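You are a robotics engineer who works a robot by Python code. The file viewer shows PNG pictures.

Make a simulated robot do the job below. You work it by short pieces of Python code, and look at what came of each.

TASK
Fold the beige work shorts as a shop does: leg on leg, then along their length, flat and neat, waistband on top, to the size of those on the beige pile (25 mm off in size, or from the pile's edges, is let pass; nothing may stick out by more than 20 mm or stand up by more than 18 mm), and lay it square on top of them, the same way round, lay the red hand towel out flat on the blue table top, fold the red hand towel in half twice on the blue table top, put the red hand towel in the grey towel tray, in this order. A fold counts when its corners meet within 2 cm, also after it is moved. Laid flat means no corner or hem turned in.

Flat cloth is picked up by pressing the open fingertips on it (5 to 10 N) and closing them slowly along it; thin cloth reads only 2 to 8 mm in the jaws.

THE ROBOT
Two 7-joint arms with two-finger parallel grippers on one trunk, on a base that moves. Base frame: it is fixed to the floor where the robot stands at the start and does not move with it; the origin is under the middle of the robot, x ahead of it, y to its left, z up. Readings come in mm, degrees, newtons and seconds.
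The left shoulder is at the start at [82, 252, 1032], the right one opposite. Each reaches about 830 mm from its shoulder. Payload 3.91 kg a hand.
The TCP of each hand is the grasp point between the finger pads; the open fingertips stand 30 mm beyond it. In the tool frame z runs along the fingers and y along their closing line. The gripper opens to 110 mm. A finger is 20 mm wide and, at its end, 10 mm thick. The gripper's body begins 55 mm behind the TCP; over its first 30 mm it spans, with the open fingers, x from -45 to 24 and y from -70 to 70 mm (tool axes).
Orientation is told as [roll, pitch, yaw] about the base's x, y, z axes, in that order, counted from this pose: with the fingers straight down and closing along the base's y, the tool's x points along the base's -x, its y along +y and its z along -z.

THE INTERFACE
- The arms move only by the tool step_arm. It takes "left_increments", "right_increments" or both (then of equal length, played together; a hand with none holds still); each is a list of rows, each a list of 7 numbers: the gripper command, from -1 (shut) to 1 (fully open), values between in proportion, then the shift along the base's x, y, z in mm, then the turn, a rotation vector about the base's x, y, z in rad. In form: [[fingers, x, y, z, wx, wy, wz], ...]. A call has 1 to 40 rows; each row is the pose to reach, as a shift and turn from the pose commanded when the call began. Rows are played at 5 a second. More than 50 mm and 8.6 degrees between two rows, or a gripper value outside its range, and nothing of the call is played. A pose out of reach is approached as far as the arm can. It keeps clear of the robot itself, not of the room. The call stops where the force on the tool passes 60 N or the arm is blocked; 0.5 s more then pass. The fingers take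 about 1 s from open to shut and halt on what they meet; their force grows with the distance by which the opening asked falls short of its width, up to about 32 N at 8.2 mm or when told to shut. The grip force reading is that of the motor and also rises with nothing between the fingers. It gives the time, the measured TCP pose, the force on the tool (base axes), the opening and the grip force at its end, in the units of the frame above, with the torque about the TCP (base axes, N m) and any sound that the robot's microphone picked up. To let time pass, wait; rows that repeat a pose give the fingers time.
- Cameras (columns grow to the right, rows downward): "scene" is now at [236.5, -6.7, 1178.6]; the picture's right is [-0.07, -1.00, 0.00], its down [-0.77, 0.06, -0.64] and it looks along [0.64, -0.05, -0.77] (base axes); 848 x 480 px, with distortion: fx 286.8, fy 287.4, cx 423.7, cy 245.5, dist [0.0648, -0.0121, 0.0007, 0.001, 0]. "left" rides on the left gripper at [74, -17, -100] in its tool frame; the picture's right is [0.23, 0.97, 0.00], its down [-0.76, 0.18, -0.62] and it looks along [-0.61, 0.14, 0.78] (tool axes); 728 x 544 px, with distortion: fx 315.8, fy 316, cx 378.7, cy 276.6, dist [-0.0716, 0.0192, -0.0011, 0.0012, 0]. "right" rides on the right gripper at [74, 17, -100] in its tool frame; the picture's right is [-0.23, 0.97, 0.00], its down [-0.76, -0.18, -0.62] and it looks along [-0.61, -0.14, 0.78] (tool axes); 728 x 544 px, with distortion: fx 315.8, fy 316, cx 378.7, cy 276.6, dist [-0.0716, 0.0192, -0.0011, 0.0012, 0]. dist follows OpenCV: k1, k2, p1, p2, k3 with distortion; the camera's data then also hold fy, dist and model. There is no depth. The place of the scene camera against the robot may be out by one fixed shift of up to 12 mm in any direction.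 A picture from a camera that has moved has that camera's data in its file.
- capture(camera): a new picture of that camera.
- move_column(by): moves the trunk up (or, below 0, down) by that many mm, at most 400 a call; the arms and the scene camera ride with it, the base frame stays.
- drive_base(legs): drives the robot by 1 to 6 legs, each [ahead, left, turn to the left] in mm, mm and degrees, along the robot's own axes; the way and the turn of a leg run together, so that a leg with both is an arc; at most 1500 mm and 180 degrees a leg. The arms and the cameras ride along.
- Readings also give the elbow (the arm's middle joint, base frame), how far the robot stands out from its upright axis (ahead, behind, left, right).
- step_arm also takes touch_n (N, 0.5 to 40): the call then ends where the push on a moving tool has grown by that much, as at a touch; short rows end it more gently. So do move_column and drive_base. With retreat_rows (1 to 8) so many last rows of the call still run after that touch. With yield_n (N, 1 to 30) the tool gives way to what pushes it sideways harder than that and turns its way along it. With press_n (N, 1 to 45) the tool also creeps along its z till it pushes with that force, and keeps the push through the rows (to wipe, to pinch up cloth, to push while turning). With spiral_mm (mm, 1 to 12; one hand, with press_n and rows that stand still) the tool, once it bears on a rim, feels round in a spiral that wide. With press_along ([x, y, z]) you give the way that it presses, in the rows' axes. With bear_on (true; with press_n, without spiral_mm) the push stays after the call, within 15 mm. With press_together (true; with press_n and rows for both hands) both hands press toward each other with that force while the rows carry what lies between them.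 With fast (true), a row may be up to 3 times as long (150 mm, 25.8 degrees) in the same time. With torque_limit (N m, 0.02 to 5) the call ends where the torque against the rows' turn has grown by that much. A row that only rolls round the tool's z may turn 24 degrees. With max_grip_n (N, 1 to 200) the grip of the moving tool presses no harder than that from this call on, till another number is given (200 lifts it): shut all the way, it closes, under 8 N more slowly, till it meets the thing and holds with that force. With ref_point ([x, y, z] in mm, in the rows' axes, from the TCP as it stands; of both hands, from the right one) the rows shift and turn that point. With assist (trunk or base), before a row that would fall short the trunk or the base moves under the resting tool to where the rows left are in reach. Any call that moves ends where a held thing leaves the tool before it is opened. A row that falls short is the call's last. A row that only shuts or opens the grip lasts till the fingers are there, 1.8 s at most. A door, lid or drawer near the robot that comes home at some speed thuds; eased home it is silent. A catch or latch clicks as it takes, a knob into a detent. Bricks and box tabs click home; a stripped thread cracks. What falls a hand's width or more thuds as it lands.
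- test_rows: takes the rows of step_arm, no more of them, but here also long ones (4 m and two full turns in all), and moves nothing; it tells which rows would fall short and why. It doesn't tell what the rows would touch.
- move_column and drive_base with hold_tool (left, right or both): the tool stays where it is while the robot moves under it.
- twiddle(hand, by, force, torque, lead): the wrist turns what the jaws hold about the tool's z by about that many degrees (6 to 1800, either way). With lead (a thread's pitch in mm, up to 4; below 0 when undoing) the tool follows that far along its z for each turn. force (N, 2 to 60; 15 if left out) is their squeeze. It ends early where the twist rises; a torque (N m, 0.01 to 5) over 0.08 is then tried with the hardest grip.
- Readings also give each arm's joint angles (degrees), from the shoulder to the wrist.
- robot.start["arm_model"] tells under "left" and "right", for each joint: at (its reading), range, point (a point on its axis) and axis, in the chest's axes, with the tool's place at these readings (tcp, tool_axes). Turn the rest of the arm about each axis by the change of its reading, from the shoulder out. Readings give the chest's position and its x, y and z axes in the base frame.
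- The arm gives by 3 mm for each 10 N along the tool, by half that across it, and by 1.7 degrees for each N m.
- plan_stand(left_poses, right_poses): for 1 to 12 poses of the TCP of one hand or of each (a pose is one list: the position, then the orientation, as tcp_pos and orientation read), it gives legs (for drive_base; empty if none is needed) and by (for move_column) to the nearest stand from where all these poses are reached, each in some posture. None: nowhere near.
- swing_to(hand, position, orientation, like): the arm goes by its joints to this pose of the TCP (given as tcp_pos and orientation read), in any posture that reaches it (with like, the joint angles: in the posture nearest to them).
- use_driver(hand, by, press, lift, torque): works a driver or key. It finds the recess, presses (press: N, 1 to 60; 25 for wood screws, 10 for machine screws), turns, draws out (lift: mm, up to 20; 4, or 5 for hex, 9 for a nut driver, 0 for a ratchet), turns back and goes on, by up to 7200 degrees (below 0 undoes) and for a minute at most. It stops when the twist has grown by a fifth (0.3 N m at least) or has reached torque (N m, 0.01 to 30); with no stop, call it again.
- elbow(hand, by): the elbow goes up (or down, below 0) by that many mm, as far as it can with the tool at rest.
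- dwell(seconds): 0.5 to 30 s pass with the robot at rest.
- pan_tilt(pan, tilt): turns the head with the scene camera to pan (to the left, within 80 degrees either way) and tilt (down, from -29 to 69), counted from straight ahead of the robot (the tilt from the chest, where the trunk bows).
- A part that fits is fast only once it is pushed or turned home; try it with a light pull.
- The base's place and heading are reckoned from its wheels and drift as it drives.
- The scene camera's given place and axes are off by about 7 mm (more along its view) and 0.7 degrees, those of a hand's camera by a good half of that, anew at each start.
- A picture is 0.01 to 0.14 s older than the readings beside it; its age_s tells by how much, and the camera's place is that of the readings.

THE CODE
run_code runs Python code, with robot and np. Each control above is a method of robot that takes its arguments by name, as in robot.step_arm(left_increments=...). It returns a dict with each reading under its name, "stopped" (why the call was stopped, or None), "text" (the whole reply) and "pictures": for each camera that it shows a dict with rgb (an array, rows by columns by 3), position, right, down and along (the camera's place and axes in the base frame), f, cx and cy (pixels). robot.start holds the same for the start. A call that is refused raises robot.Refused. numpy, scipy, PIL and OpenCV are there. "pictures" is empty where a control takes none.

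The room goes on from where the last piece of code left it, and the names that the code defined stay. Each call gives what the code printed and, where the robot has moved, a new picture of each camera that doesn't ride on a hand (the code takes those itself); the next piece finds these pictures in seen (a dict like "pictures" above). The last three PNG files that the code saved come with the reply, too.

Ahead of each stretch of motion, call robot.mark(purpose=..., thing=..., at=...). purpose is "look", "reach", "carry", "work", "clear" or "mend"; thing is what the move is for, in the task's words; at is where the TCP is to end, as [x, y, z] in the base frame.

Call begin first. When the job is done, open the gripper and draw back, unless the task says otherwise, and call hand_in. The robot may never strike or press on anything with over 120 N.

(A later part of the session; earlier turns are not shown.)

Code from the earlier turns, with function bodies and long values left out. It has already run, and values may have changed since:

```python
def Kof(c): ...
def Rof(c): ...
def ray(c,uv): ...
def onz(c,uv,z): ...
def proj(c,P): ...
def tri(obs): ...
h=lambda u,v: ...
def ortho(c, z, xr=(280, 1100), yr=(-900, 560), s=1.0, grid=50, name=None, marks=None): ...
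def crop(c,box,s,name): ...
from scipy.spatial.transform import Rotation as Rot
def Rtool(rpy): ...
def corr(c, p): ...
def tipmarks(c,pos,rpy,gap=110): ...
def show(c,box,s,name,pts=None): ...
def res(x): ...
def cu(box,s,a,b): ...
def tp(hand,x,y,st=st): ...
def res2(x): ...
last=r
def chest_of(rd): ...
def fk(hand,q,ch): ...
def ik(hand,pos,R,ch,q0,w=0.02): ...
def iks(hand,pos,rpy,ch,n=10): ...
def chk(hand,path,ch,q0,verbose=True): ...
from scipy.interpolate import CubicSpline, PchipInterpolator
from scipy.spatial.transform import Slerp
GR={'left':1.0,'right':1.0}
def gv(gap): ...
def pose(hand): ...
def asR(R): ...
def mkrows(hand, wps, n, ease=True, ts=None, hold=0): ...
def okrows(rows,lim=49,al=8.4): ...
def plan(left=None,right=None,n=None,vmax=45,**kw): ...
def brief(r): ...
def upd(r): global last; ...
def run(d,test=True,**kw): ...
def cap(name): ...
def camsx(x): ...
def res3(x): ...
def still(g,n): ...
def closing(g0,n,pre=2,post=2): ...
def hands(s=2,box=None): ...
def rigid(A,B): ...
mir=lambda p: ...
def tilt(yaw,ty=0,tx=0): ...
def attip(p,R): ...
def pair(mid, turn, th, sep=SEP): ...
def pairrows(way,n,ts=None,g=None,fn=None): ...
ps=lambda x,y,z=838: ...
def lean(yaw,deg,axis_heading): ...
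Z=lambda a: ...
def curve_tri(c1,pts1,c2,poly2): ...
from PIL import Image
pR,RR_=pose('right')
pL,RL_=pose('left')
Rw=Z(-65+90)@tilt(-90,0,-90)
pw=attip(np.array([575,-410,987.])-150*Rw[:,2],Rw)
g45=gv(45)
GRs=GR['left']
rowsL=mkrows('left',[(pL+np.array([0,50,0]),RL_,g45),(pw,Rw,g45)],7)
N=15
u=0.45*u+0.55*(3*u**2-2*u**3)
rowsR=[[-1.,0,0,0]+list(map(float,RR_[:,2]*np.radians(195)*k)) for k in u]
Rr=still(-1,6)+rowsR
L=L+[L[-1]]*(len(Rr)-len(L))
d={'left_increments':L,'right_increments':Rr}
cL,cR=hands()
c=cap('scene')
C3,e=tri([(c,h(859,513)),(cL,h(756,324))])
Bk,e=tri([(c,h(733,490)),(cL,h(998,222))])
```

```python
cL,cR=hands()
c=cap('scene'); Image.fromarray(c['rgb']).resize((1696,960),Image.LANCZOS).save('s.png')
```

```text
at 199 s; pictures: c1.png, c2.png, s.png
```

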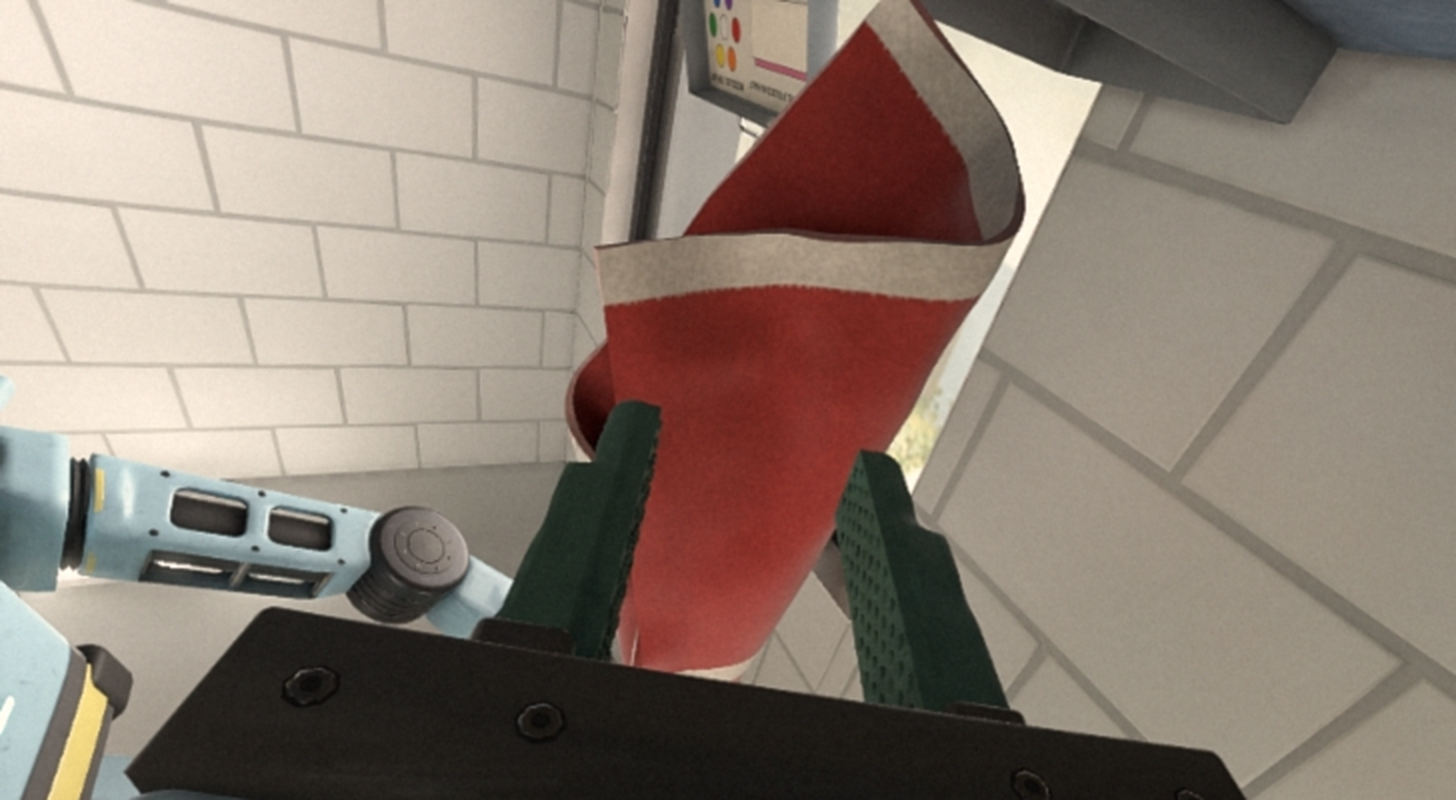

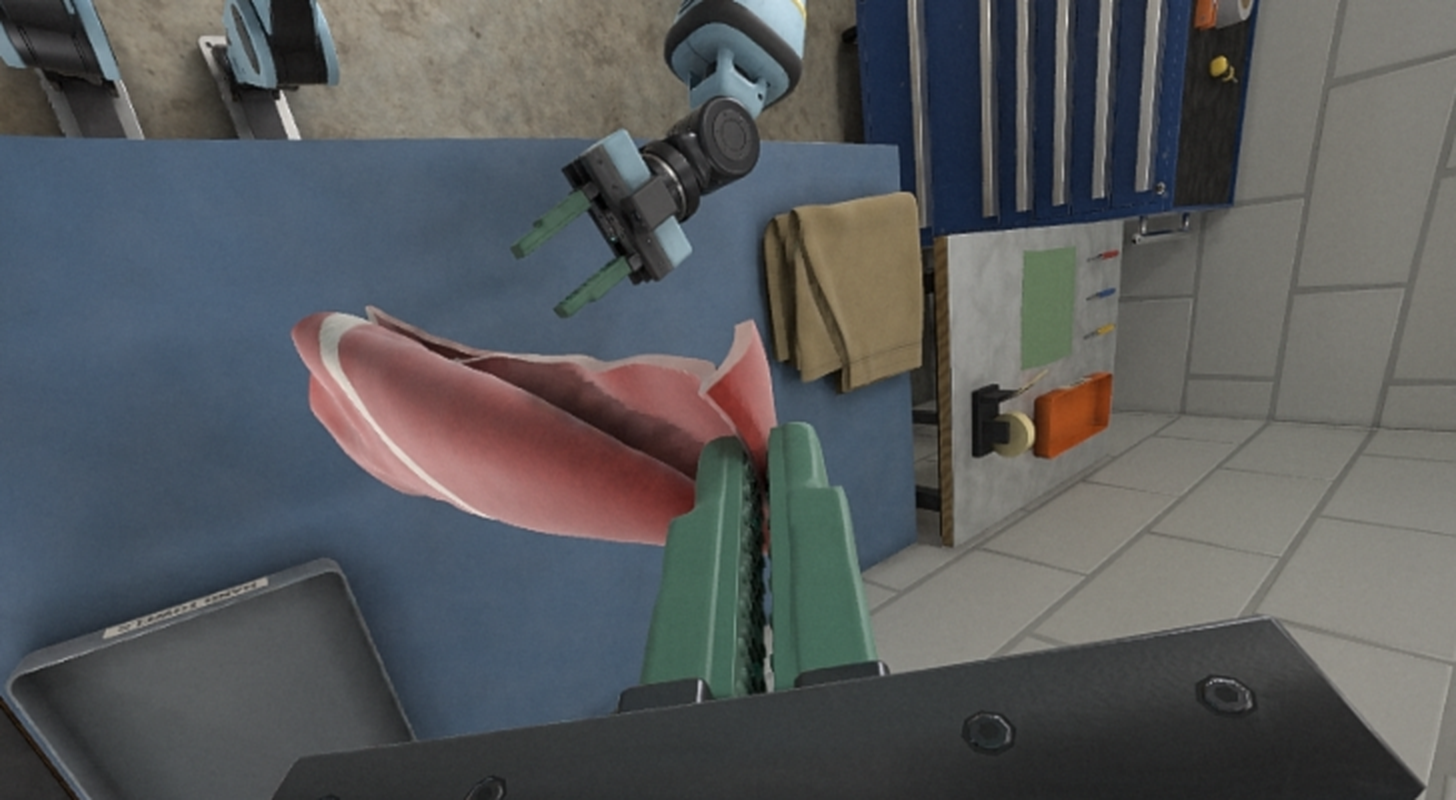

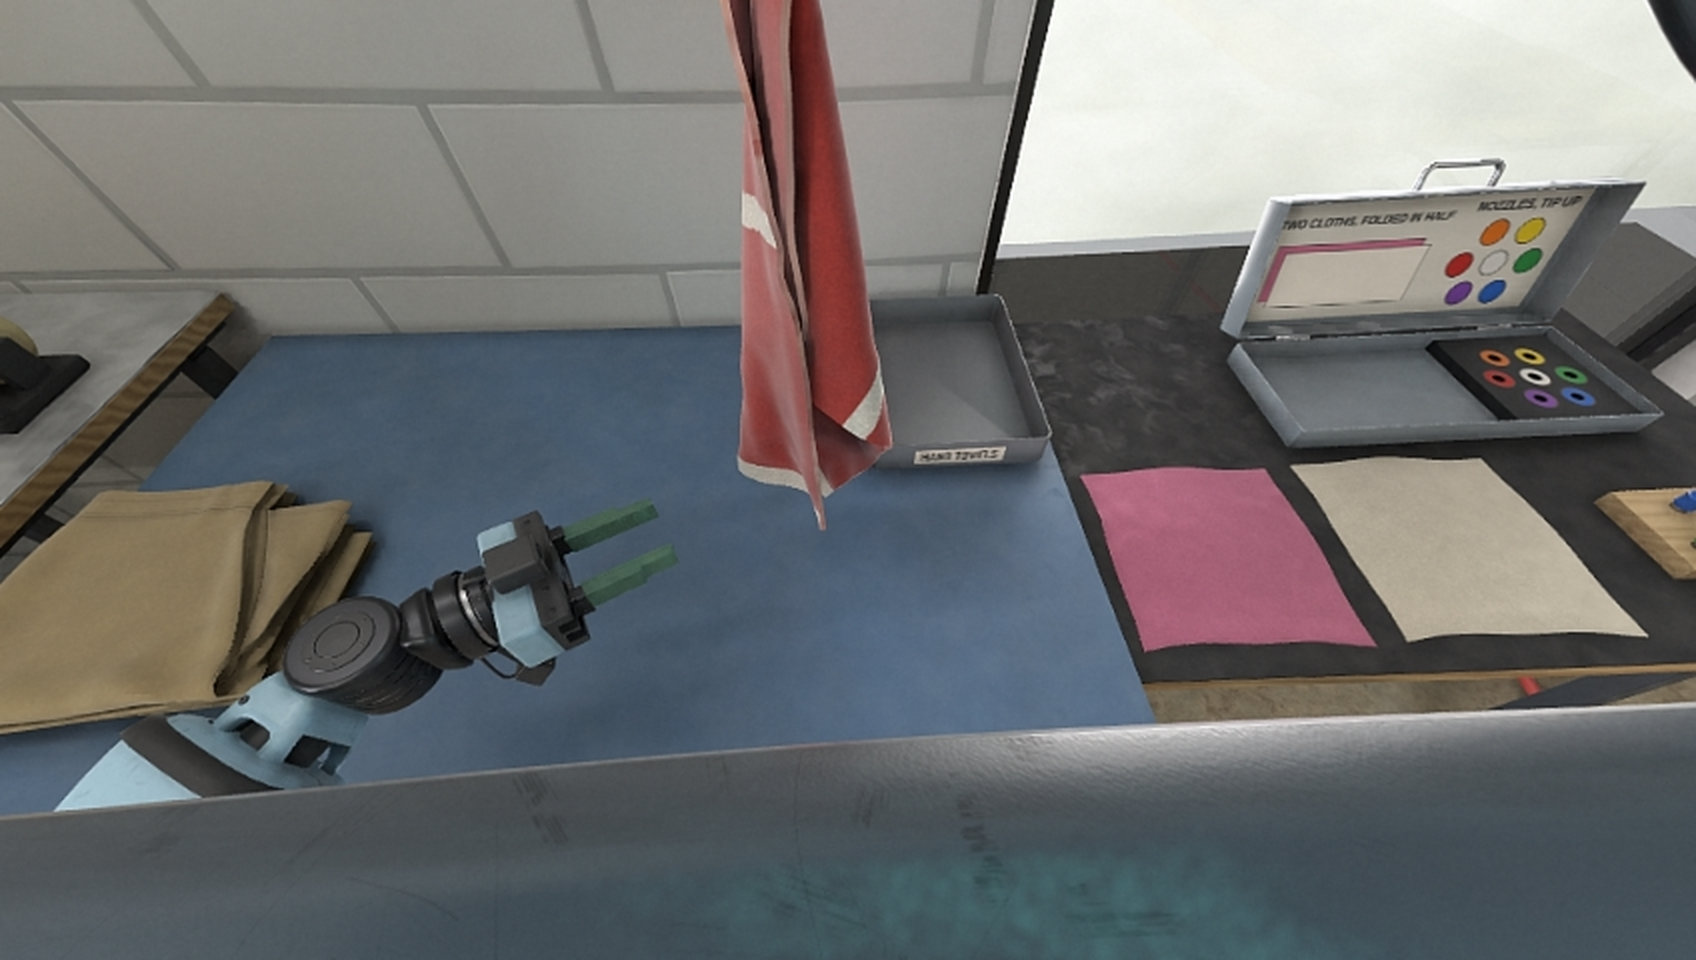

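```python
C3,e=tri([(c,h(822,529)),(cL,h(597,246)),(cR,h(369,307))]); print(C3,e)
o=curve_tri(c,[(819,515),(814,500),(806,491),(790,486),(765,482),(742,472)],cL,[(597,246),(700,236),(800,233),(900,241),(980,244),(1010,236),(1025,210)])
c2=cap('scene'); cL2=cap('left')
print(np.abs(c2['rgb'][200:270,350:470].astype(int)-c['rgb'][200:270,350:470]).mean())
show(c2,(350,200,470,270),10,'s.png'); Image.fromarray(cL2['rgb']).crop((0,0,728,400)).resize((1456,800),Image.LANCZOS).save('c1.png')
```

```text
[ 506.6 -404.5  979.3] [4.3, 2.5, 5.4]
(819, 515) (array([ 525.8, -407.2,  974.6]), 0.4)
(814, 500) (array([ 548.3, -403.2,  968.6]), 0.1)
(806, 491) (array([ 563.4, -396. ,  964.1]), 0.2)
(790, 486) (array([ 574.4, -380.7,  958.6]), 0.5)
(765, 482) (array([ 588.5, -354.9,  950.8]), 0.1)
(742, 472) (array([ 611.7, -330. ,  941. ]), 0.1)
15.424603174603174
at 200 s; pictures: s.png, c1.png
```

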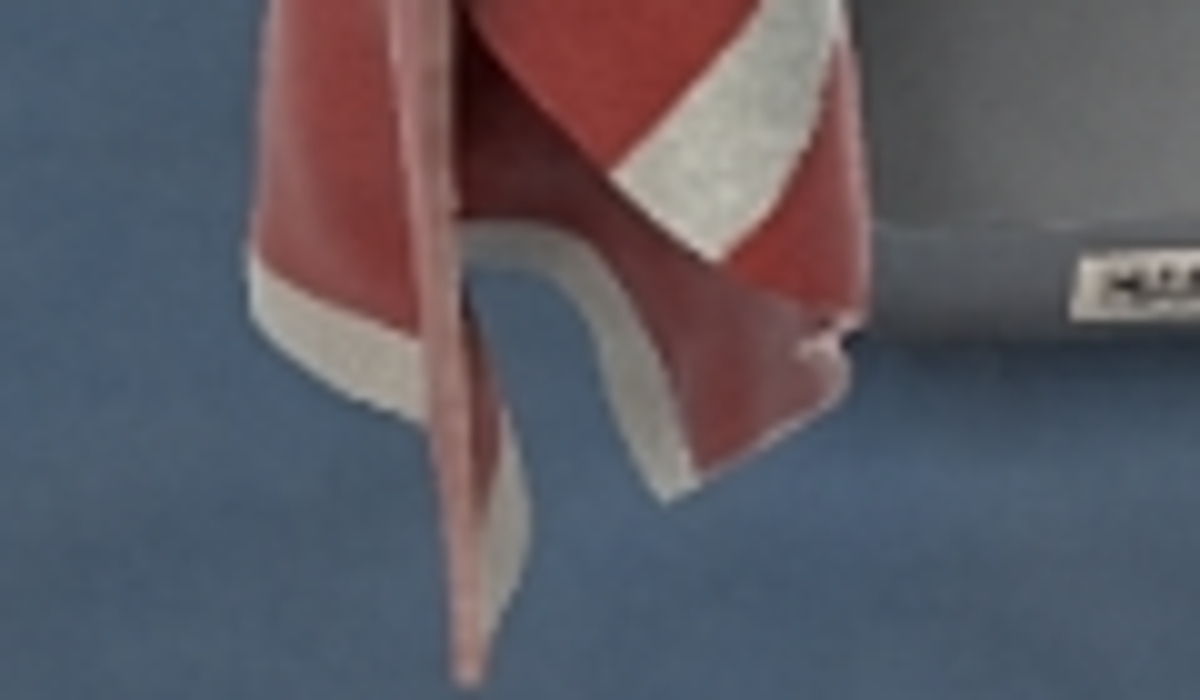

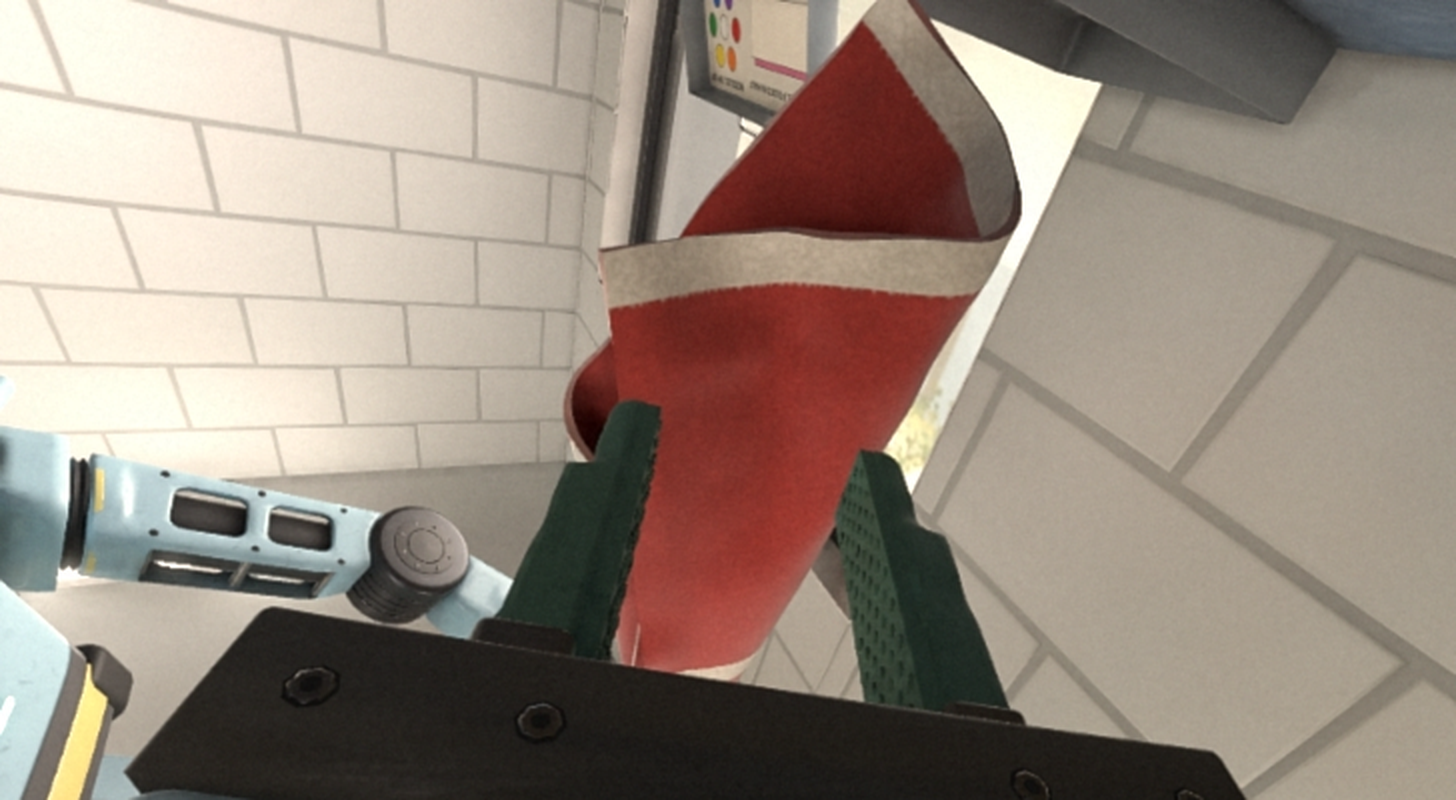

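```python
import time
def lowpt(c,box=(350,200,470,290)):
    a=c['rgb'][box[1]:box[3],box[0]:box[2]].astype(int); m=(a[...,0]-a[...,2]>8)
    ys,xs=np.nonzero(m); k=ys>=ys.max()-1; return xs[k].mean()+box[0],ys.max()+box[1]
out=[]
for i in range(14):
    rr=robot.capture(camera='scene'); cc=rr['pictures']['scene']; out.append((rr.get('time'),lowpt(cc)))
for o in out: print(o)
```

```text
(None, (np.float64(396.5), np.int64(267)))
(None, (np.float64(396.5), np.int64(267)))
(None, (np.float64(396.5), np.int64(267)))
(None, (np.float64(396.5), np.int64(267)))
(None, (np.float64(396.5), np.int64(267)))
(None, (np.float64(396.5), np.int64(267)))
(None, (np.float64(396.5), np.int64(267)))
(None, (np.float64(396.5), np.int64(267)))
(None, (np.float64(396.5), np.int64(267)))
(None, (np.float64(396.5), np.int64(267)))
(None, (np.float64(396.5), np.int64(267)))
(None, (np.float64(396.5), np.int64(267)))
(None, (np.float64(396.5), np.int64(267)))
(None, (np.float64(396.5), np.int64(267)))
at 200 s; pictures: none, as the robot has not moved
```

```python
c=cap('scene'); cL=cap('left')
C3,e=tri([(c,(396.5,268)),(cL,h(601,250))]); print(C3,e)
B=(350,200,470,270)
for a,b in [(500,600),(528,520),(520,450)]:
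    uv=cu(B,10,a,b); curve_tri(c,[(uv[0]*2+.5,uv[1]*2+.5)],cL,[(601,250),(700,236),(800,232),(900,239),(980,240)])
Rg=Z(-18+90)@tilt(-90,0,-90)
tipw=np.array([C3[0],C3[1]-8,0])-45*Rg[:,2]; tipw[2]=997
pw=attip(tipw,Rg); print(pw)
pL,RL_=pose('left')
d=plan(left=[((pL+pw)/2+np.array([-22,12,0]),Z(-42+90)@tilt(-90,0,-90),gv(55)),(pw,Rg,gv(55))]); print(len(d['left_increments']))
print(robot.test_rows(**d)['text'])
chk('left',[(pw,Rg)],chest_of(last),last['left_joint angles'])
```

```text
[ 502.4 -383.8  974.7] [2.2, 2.2]
(799.6, 519.6) (array([ 526.4, -388.9,  968.9]), 0.2)
(805.2, 503.6) (array([ 545.8, -394.8,  966.7]), 0.2)
(803.6, 489.6) (array([ 565.6, -393.9,  963.1]), 0.1)
[ 431.1 -368.6  997. ]
8
every row is in reach
   [ 431.1 -368.6  997. ] [   8.8   25.8  -62.4  131.1  113.6   53.1 -111.3] err 0 0.0 marg 13 j4 elb [137.7 -29.1 936. ]
at 200 s; pictures: scene
```

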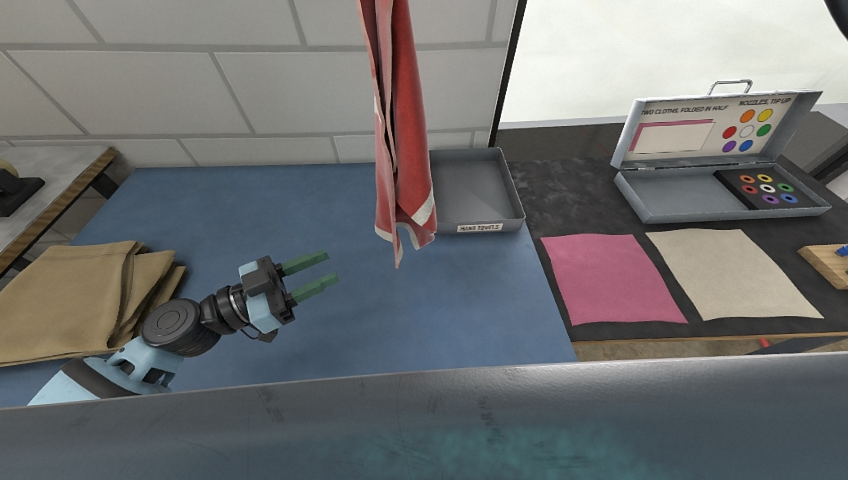

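```python
robot.mark(purpose='reach',thing='red hand towel (second corner)',at=[500,-390,995])
r=run(d,test=False)
cL,cR=hands()
c=cap('scene'); show(c,(300,170,500,330),6,'s.png')
```

```text
t 202.7 stopped None
  left [430.5, -369.2, 995.9] [-126.0, -89.9, 108.1] F [-0.5, 0.1, -0.3] gap 54.7 gf 0.1 q [16, 28, -69, 131, 114, 60, -108]
  right [579.9, -430.4, 1433.6] [44.6, 7.3, 13.0] F [0.4, -0.1, -2.0] gap 4.0 gf 30.3 q [124, 12, -68, 50, 134, -101, 50]
  > left joints allow a turn about the tool's z of: [100.0, 0.0]
at 204 s; pictures: scene, c1.png, c2.png, s.png
```

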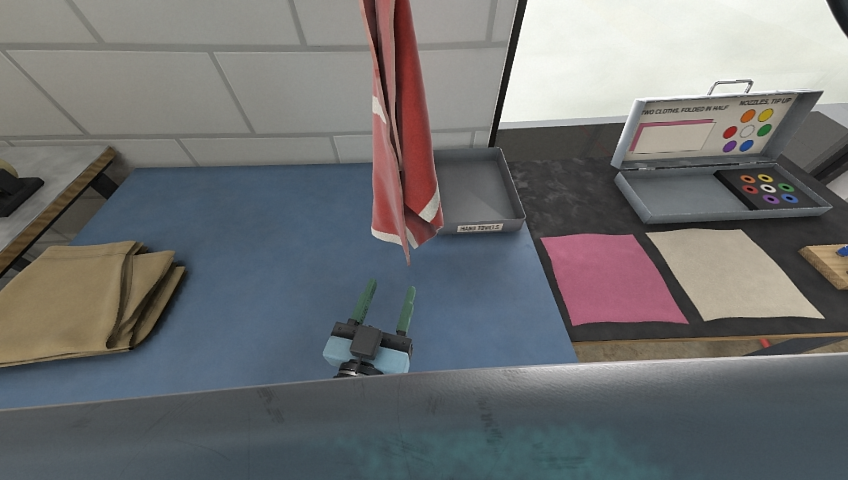

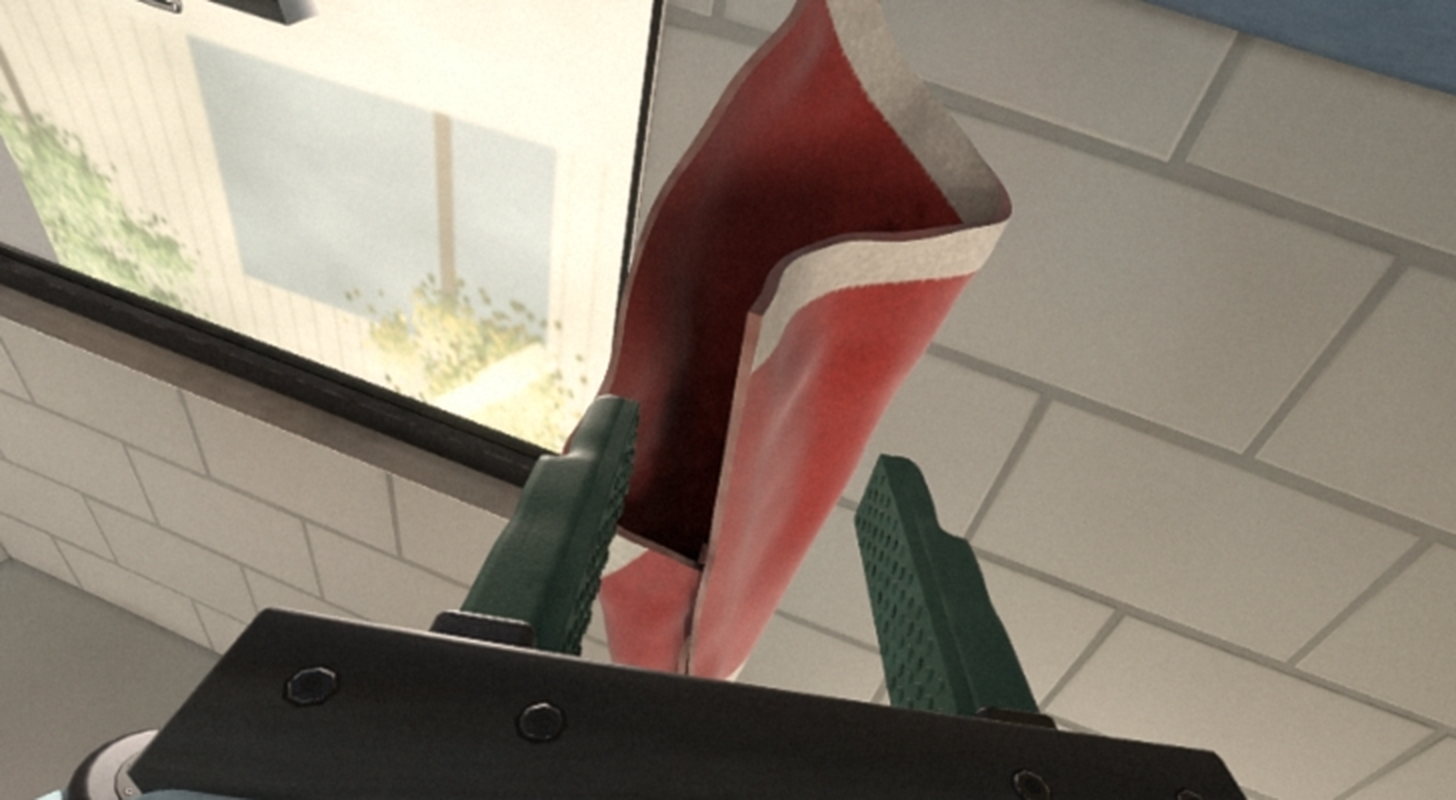

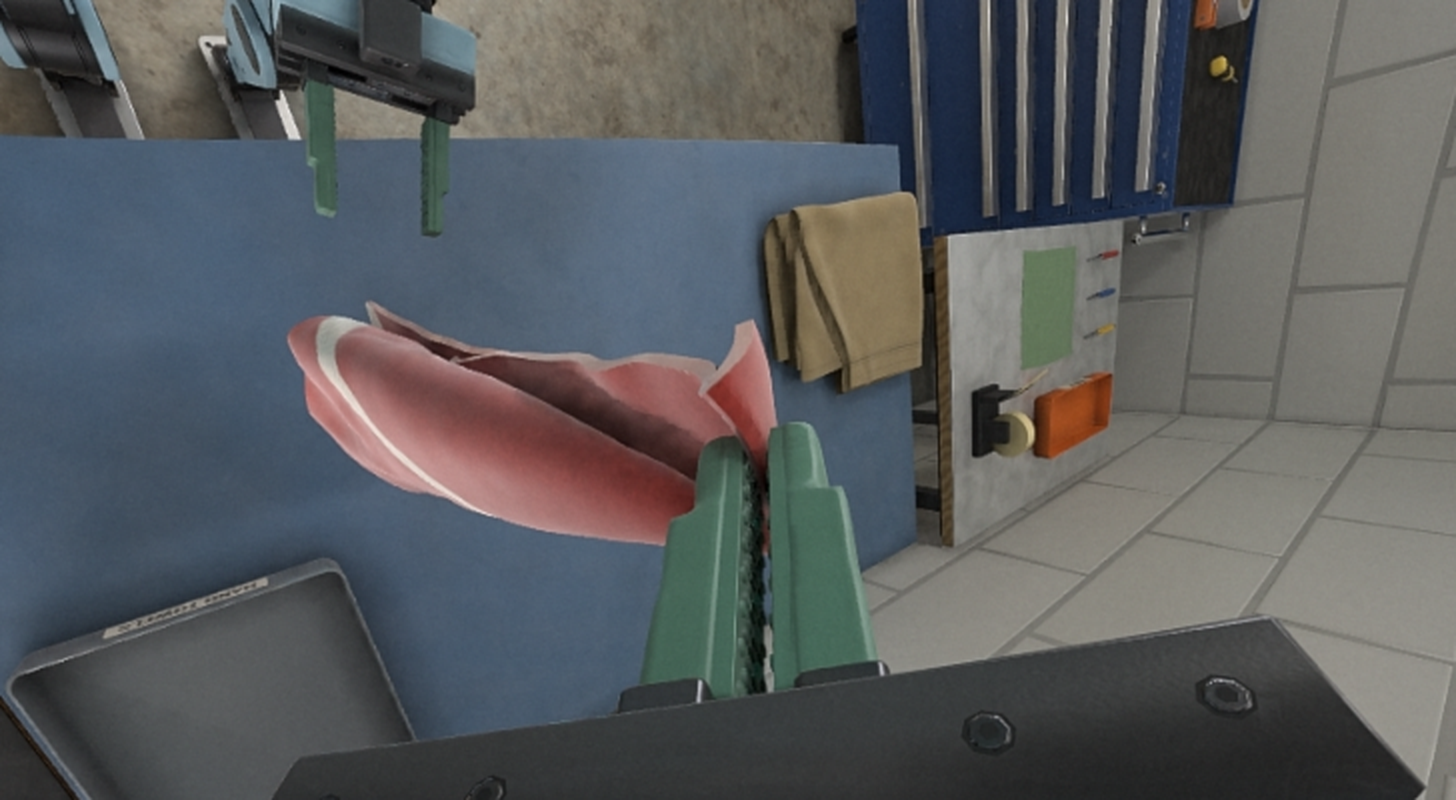

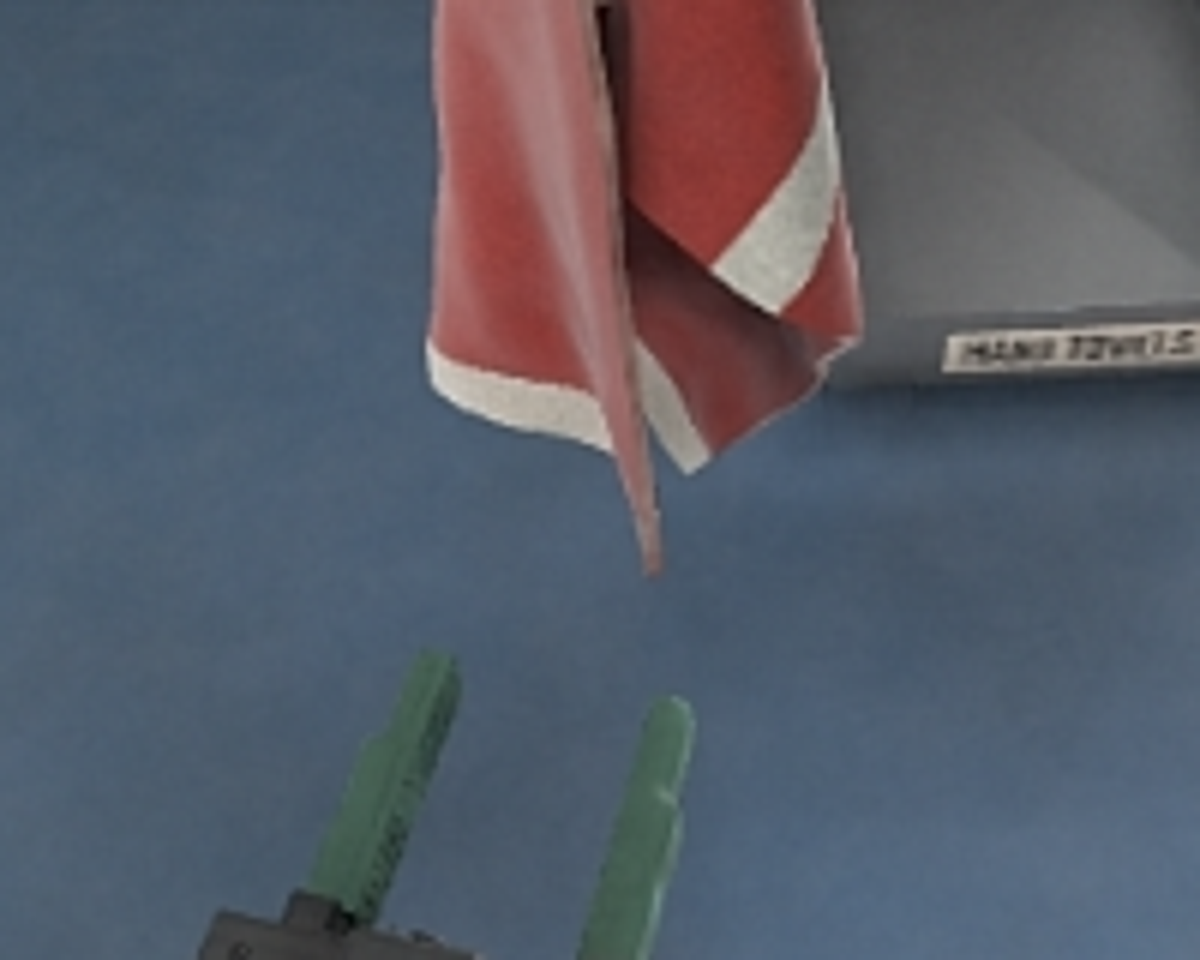

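```python
C3,e=tri([(c,cu((300,170,500,330),6,654,577)),(cL,h(755,315)),(cR,h(370,302))]); print(C3,e)
Rg2=lean(0,0,0); Rg2=Z(-14)@Rot.from_rotvec(np.radians([0,9,0])).as_matrix()@Z(90)@tilt(-90,0,-90)
print(Rg2[:,2],Rg2[:,0])
tip=C3+27*Rg2[:,2]-19*Rg2[:,0]; print(tip)
pg=attip(tip,Rg2)
d=plan(left=[(pg,Rg2,gv(48))],n=5)
rows=d['left_increments']; rows+= [[g]+rows[-1][1:] for g in [gv(48),gv(32),gv(16),-1,-1,-1]]
r=run({'left_increments':rows})
cL,cR=hands()
```

```text
[ 505.3 -400.1  979.5] [4.7, 2.3, 2.6]
[ 1.  -0.2 -0.2] [-0.2  0.  -1. ]
[ 534.  -407.3  994.1]
t 207.3 stopped None
  left [505.7, -400.3, 999.3] [-0.4, -81.1, -13.5] F [-0.3, 0.6, 0.0] gap 2.9 gf 32.3 q [25, 18, -63, 124, 134, 66, -120]
  right [579.6, -430.5, 1434.2] [44.6, 7.3, 13.0] F [0.3, -0.1, -1.7] gap 4.0 gf 30.9 q [124, 12, -68, 50, 134, -101, 50]
  > left joints allow a turn about the tool's z of: [110.0, -70.0]
at 208 s; pictures: scene, c1.png, c2.png
```

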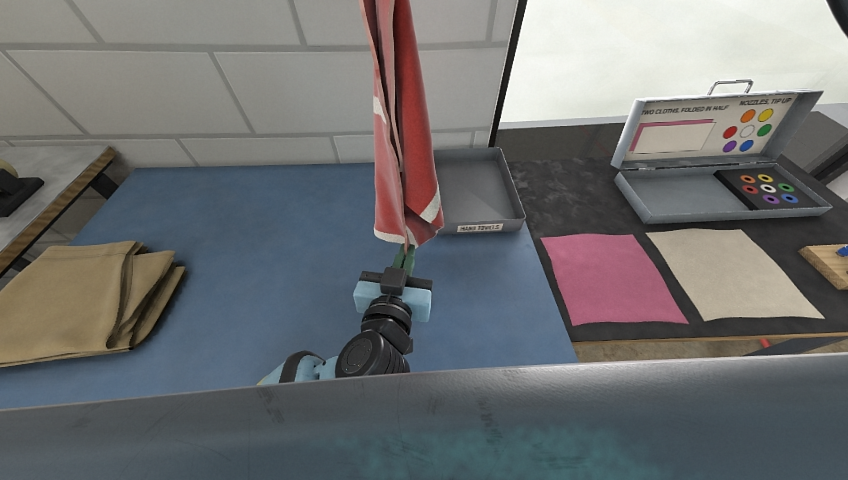

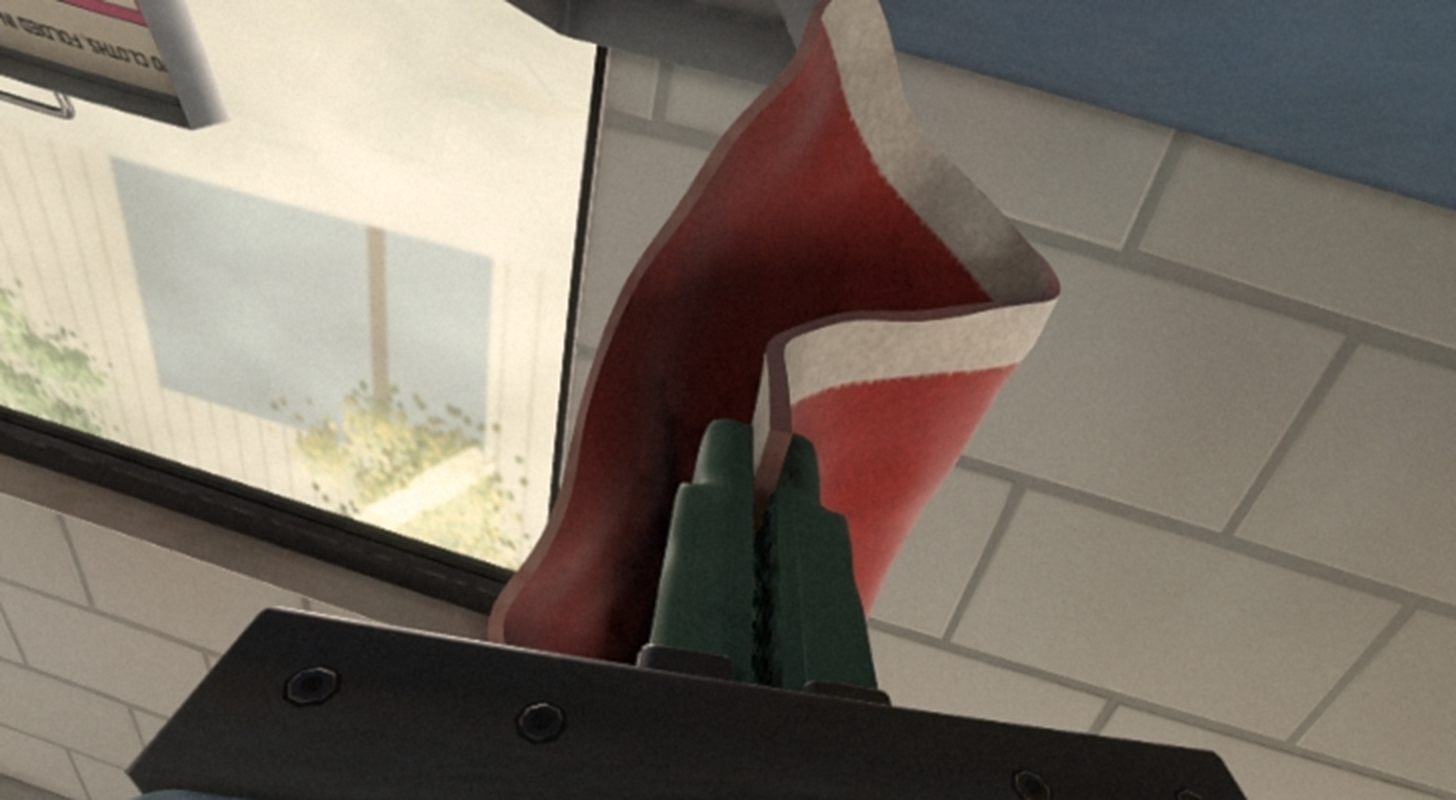

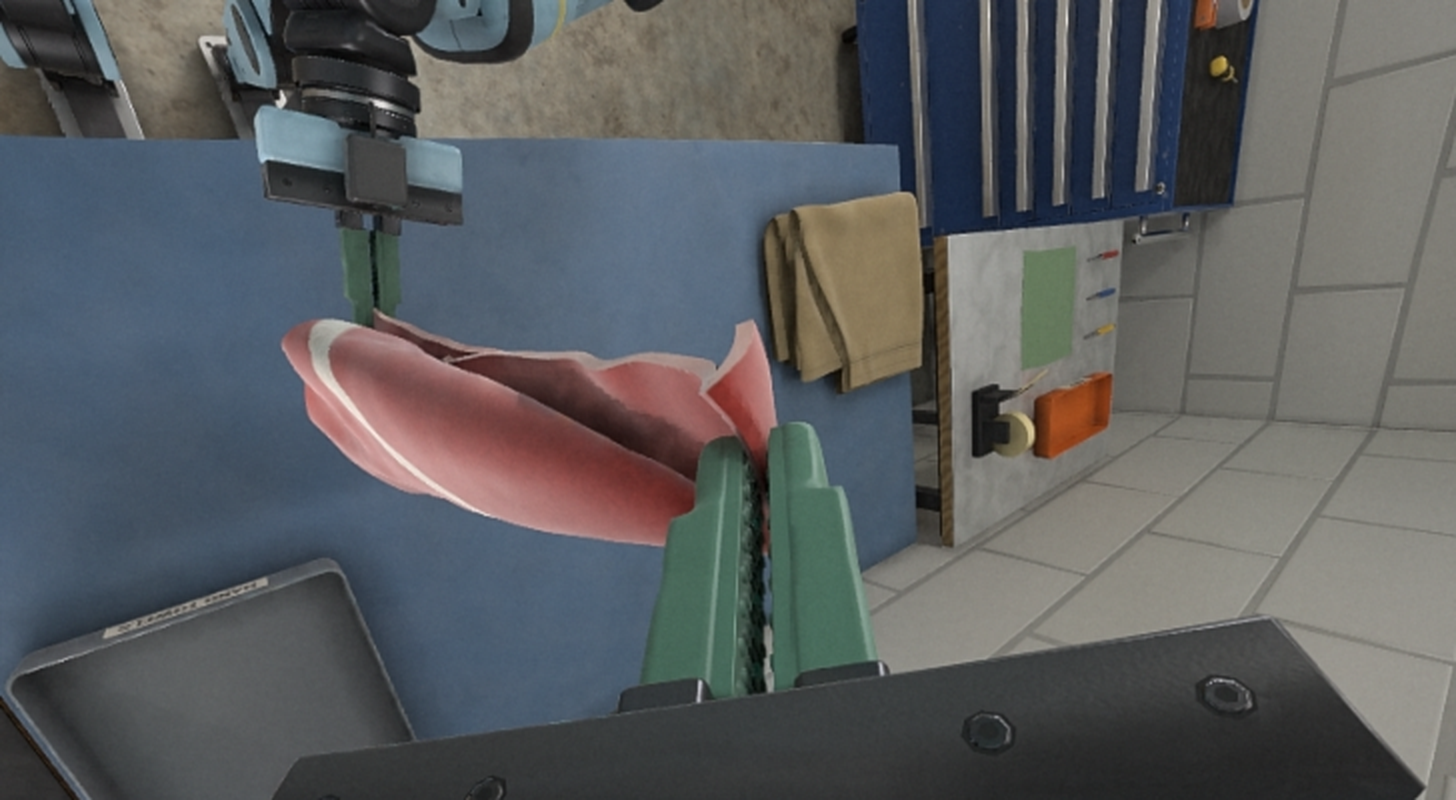

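```python
pL,RL_=pose('left'); pR,RR_=pose('right')
tL0=pL+30*RL_[:,2]; tR0=pR+30*RR_[:,2]; print(tL0,tR0,np.linalg.norm(tL0-tR0))
RLf=tilt(-90,-40); RRf=tilt(90,-40)
sL=Slerp([0,1],Rot.from_matrix([RL_,RLf])); sR=Slerp([0,1],Rot.from_matrix([RR_,RRf]))
print(np.degrees((Rot.from_matrix(RLf@RL_.T)).magnitude()),np.degrees((Rot.from_matrix(RRf@RR_.T)).magnitude()))
def spread(u):
    th=np.radians(90*u)
    tR=np.array([np.interp(u,[0,1],[tR0[0],670]),np.interp(u,[0,1],[tR0[1],-402]),PchipInterpolator([0,.3,.5,.75,1],[tR0[2],1398,1362,1285,1200])(u)])
    Ld=np.interp(u,[0,.25,.8,1],[np.linalg.norm((tL0-tR0)[1:]),400,395,408])
    tL=tR+np.array([(tL0-tR0)[0]*(1-u),Ld*np.sin(th)+(tL0-tR0)[1]*(1-u),-Ld*np.cos(th)])
    RLu=sL(u).as_matrix(); RRu=sR(u).as_matrix()
    return (attip(tL,RLu),RLu),(attip(tR,RRu),RRu)
us=np.linspace(0,1,9)[1:]
ch=chest_of(last)
chk('left',[spread(u)[0] for u in us],ch,last['left_joint angles']); print()
chk('right',[spread(u)[1] for u in us],ch,last['right_joint angles'])
def fnrows(fn,n,gL=-1.,gR=-1.,ease=.55):
    u=np.arange(1,n+1)/n; u=(1-ease)*u+ease*(3*u**2-2*u**3); d={}
    for k,(hd,g) in enumerate((('left',gL),('right',gR))):
        p0,Rs=pose(hd); rows=[]
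        for x in u:
            pr=fn(float(x))[k]
            if pr is None: break
            p,R=pr; rows.append([float(g(x) if callable(g) else g)]+list(map(float,p-p0))+list(map(float,Rot.from_matrix(R@Rs.T).as_rotvec())))
        if rows: d[hd+'_increments']=rows
    return d
d=fnrows(spread,24); print([okrows(v) for v in d.values()]); print(robot.test_rows(**d)['text'])
```

```text
[ 534.5 -407.4  994.7] [ 572.2 -410.6 1413. ] 420.0648889257173
91.30828085341119 113.12931928287487
   [ 523.5 -318.8 1015.9] [  43.    38.7  -71.7  133.9  153.3   71.7 -117.9] err 0 0.0 marg 10 j4 elb [ 291.5   33.1 1017.3]
   [ 541.5 -244.4 1042.6] [ 117.1   41.6 -144.3  138.9  164.    73.7  -74.4] err 2 1.5 marg 0 j5 elb [ 393.    52.7 1296.6]
   [ 559.6 -175.3 1069.5] [ 126.2   61.1 -147.   137.8  164.    51.7  -93. ] err 7 5.1 marg 0 j5 elb [ 306.5  130.2 1299.4]
   [ 577.8 -115.7 1096.4] [ 131.    73.5 -147.   132.1  164.    35.9 -109.2] err 19 12.5 marg 0 j3 elb [ 245.9  162.5 1280.6]
   [ 596.1  -67.8 1124.3] [ 135.2   78.3 -147.   124.1  164.    23.6 -120.2] err 34 19.9 marg 0 j3 elb [ 221.7  171.  1273.6]
   [ 614.4  -33.3 1153.8] [ 139.3   77.5 -147.   113.5  164.     9.4 -126.7] err 49 26.2 marg 0 j3 elb [ 223.1  169.8 1282.3]
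   [ 632.6   -7.9 1187.3] [ 98.5  76.  -73.4 111.3  72.7 -65.9 -42.8] err 0 0.0 marg 33 j4 elb [ 247.   163.9 1251.1]
   [ 650.7    6.  1223. ] [103.8  70.2 -72.5 103.6  73.3 -76.3 -55.4] err 0 0.0 marg 39 j6 elb [ 277.   150.8 1263.3]

   [ 590.7 -425.8 1434.2] [ 128.6    4.4  -70.1   37.3  127.6 -109.5   33.7] err 0 0.0 marg 6 j6 elb [ 411.9 -657.  1412.1]
   [ 600.8 -421.1 1428.8] [ 132.4   -1.5  -76.1   28.7  123.3 -112.9   17.1] err 0 0.0 marg 2 j6 elb [ 401.  -621.7 1427.1]
   [ 610.1 -416.5 1416.7] [ 134.1   -3.1  -81.6   30.2  119.6 -111.1    4.9] err 0 0.0 marg 4 j6 elb [ 396.5 -611.8 1432. ]
   [ 618.6 -412.2 1391.3] [ 134.1    0.1  -86.3   42.5  115.9 -104.5   -1.5] err 0 0.0 marg 10 j6 elb [ 399.2 -630.  1431.3]
   [ 626.7 -408.5 1355.6] [132.8   3.8 -88.9  56.5 108.8 -97.1  -5.2] err 0 0.0 marg 18 j6 elb [ 404.5 -651.6 1424.4]
   [ 634.6 -405.5 1312.9] [130.1   7.  -90.6  69.7  98.6 -90.4  -7.3] err 0 0.0 marg 25 j6 elb [ 412.5 -670.3 1410.2]
   [ 642.5 -403.3 1269.3] [126.3   9.3 -92.2  81.   85.8 -85.2  -8.6] err 0 0.0 marg 30 j6 elb [ 422.1 -684.2 1389.4]
   [ 650.7 -402.  1223. ] [120.7  11.2 -93.9  90.4  70.2 -81.9  -9.8] err 0 0.0 marg 33 j6 elb [ 433.7 -695.5 1358.4]
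[np.True_, np.True_]
left hand would fall short: row 7, 8, 9, 10, 11, 12, 13, 14, 15, 16, 17, 18, 19, 20, 21, 22, 23, 24 (row 7: joint 5 at its end (1 is at the shoulder); short by 27.0 mm and 4.0 degrees; another posture of the arm reaches the last pose; with assist the robot looks for a place from which the rows are in reach)
at 208 s; pictures: scene
```

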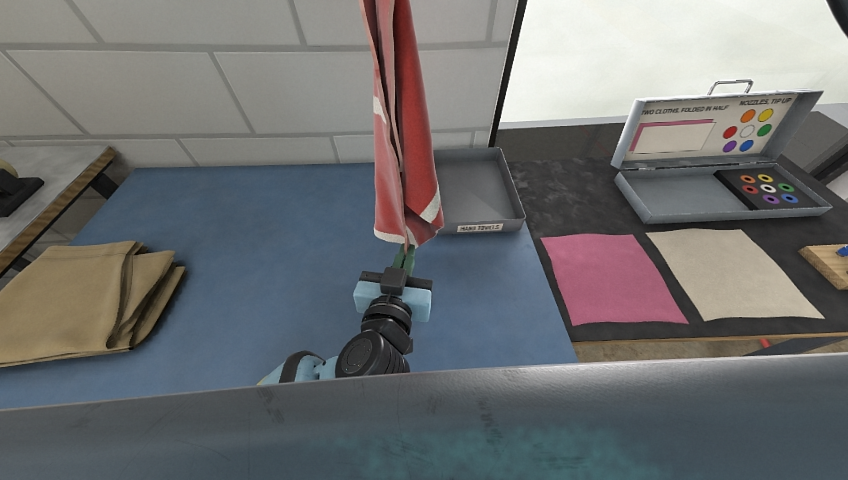

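```python
Rx=lambda a:Rot.from_rotvec([np.radians(a),0,0]).as_matrix()
Ry=lambda a:Rot.from_rotvec([0,np.radians(a),0]).as_matrix()
def mkspread(hds,ths,pit,uu=[0,.2,.4,.6,.8,1]):
    f1=PchipInterpolator(uu,hds);f2=PchipInterpolator(uu,ths);f3=PchipInterpolator(uu,pit)
    def sp(u):
        (pl,Rl),r_=spread(u); tL=pl+30*Rl[:,2]
        R=Rx(f2(u))@Z(f1(u))@Ry(f3(u))@Z(90)@tilt(-90,0,-90)
        return (attip(tL,R),R),r_
    return sp
for hds,ths,pit in [([-14,-35,-52,-55,-52,-50],[0,0,12,38,66,90],[9,2,0,0,0,0]),([-14,-30,-45,-52,-52,-50],[0,3,15,38,66,90],[9,-5,-10,-5,0,0])]:
    sp=mkspread(hds,ths,pit)
    chk('left',[sp(u)[0] for u in np.linspace(0,1,13)[1:]],ch,last['left_joint angles'])
    d=fnrows(sp,26); print([okrows(v) for v in d.values()]); print(robot.test_rows(**d)['text'])
```

```text
[ 518.3 -341.4 1005.6] [  40.    39.   -74.1  129.   139.2   58.9 -101.4] err 0 0.0 marg 15 j4 elb [ 277.8   34.3 1009.3]
   [ 531.6 -285.6 1016.7] [ 51.   55.  -82.  129.6 133.4  44.9 -82.1] err 0 0.0 marg 14 j4 elb [ 279.1  103.  1085.5]
   [ 545.4 -233.7 1033.4] [ 52.5  66.4 -77.8 126.8 119.8  26.6 -62.2] err 0 0.0 marg 17 j4 elb [ 248.9  141.3 1131.8]
   [ 559.7 -183.8 1051.4] [ 45.1  73.4 -61.6 121.4  67.3   9.   -7.5] err 0 0.0 marg 23 j4 elb [ 217.8  160.  1155.6]
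   [ 572.6 -139.5 1069.7] [ 57.8  79.3 -68.7 116.6   3.3  13.   59.1] err 0 0.0 marg 27 j4 elb [ 210.9  170.6 1194.3]
   [ 584.7 -101.2 1090.5] [ 64.3  82.4 -67.4 113.4 -36.   20.6  96.8] err 0 0.0 marg 31 j4 elb [ 202.8  175.1 1213.8]
   [ 596.3  -69.4 1112.4] [ 70.6  83.  -65.  110.8 -58.8  32.1 115.4] err 0 0.0 marg 33 j4 elb [ 203.2  175.9 1224. ]
   [ 607.4  -44.1 1132.6] [ 75.8  81.9 -62.7 108.9 -73.3  42.9 123.7] err 0 0.0 marg 35 j4 elb [ 210.4  174.5 1228.6]
   [ 618.   -25.8 1154.2] [ 81.   79.7 -61.2 108.3 -85.7  53.3 128.2] err 0 0.0 marg 36 j4 elb [ 223.5  171.2 1231.7]
   [ 628.8  -11.3 1176.9] [ 88.2  76.8 -63.2 107.1 -94.4  62.7 128.6] err 0 0.0 marg 37 j4 elb [ 240.8  166.  1238. ]
   [ 639.7    0.5 1199.6] [  96.8   73.8  -68.2  105.3 -100.9   70.1  126.8] err 0 0.0 marg 39 j4 elb [ 258.4  159.5 1249.7]
   [ 650.7    6.  1223. ] [ 104.8   70.3  -73.8  103.6 -106.5   75.9  124.7] err 0 0.0 marg 39 j6 elb [ 276.4  151.  1265.1]
[np.True_, np.True_]
every row is in reach
   [ 517.7 -342.5 1003.9] [  33.2   35.9  -69.   127.2  132.4   57.  -102.8] err 0 0.0 marg 17 j4 elb [254.5  20.3 986.8]
   [ 530.5 -287.6 1014. ] [ 37.9  50.3 -70.8 127.5 124.8  45.4 -85.6] err 0 0.0 marg 16 j4 elb [ 252.2   86.  1043. ]
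   [ 543.7 -236.1 1030.2] [ 37.6  61.4 -65.2 126.  113.5  31.6 -67.6] err 0 0.0 marg 18 j4 elb [ 231.3  127.3 1088.9]
   [ 557.2 -186.1 1047.3] [ 20.3  64.3 -37.4 122.   79.3  10.6 -32.3] err 0 0.0 marg 22 j4 elb [ 187.8  141.2 1092.4]
   [ 570.3 -140.8 1065.2] [ 37.4  76.5 -52.1 117.5  43.3  14.8  11.6] err 0 0.0 marg 26 j4 elb [ 199.8  167.  1165.2]
   [ 583.  -101.2 1086.6] [ 51.3  82.3 -58.7 113.9  -5.7  16.4  62.7] err 0 0.0 marg 30 j4 elb [ 195.9  175.4 1203.8]
   [ 595.1  -68.6 1109.5] [ 63.2  84.2 -61.2 111.2 -46.8  25.4 101.9] err 0 0.0 marg 33 j4 elb [ 194.8  177.5 1221.9]
   [ 606.4  -43.5 1130.9] [ 71.6  83.4 -60.8 109.8 -70.   37.4 119.9] err 0 0.0 marg 34 j4 elb [ 201.6  176.5 1228.5]
   [ 617.6  -25.6 1153.8] [ 79.4  80.2 -60.  108.7 -85.8  51.9 128.1] err 0 0.0 marg 35 j4 elb [ 220.5  172.  1230.9]
   [ 628.9  -11.3 1177. ] [ 88.5  76.7 -63.4 106.8 -94.1  63.  128.4] err 0 0.0 marg 37 j4 elb [ 241.6  165.8 1238.3]
   [ 639.9    0.6 1199.7] [  97.3   73.6  -68.6  105.  -100.5   70.4  126.6] err 0 0.0 marg 39 j4 elb [ 259.5  159.1 1250.6]
   [ 650.7    6.  1223. ] [ 104.8   70.3  -73.8  103.6 -106.5   75.9  124.7] err 0 0.0 marg 39 j6 elb [ 276.4  151.  1265.2]
[np.True_, np.True_]
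every row is in reach
at 208 s; pictures: scene
```

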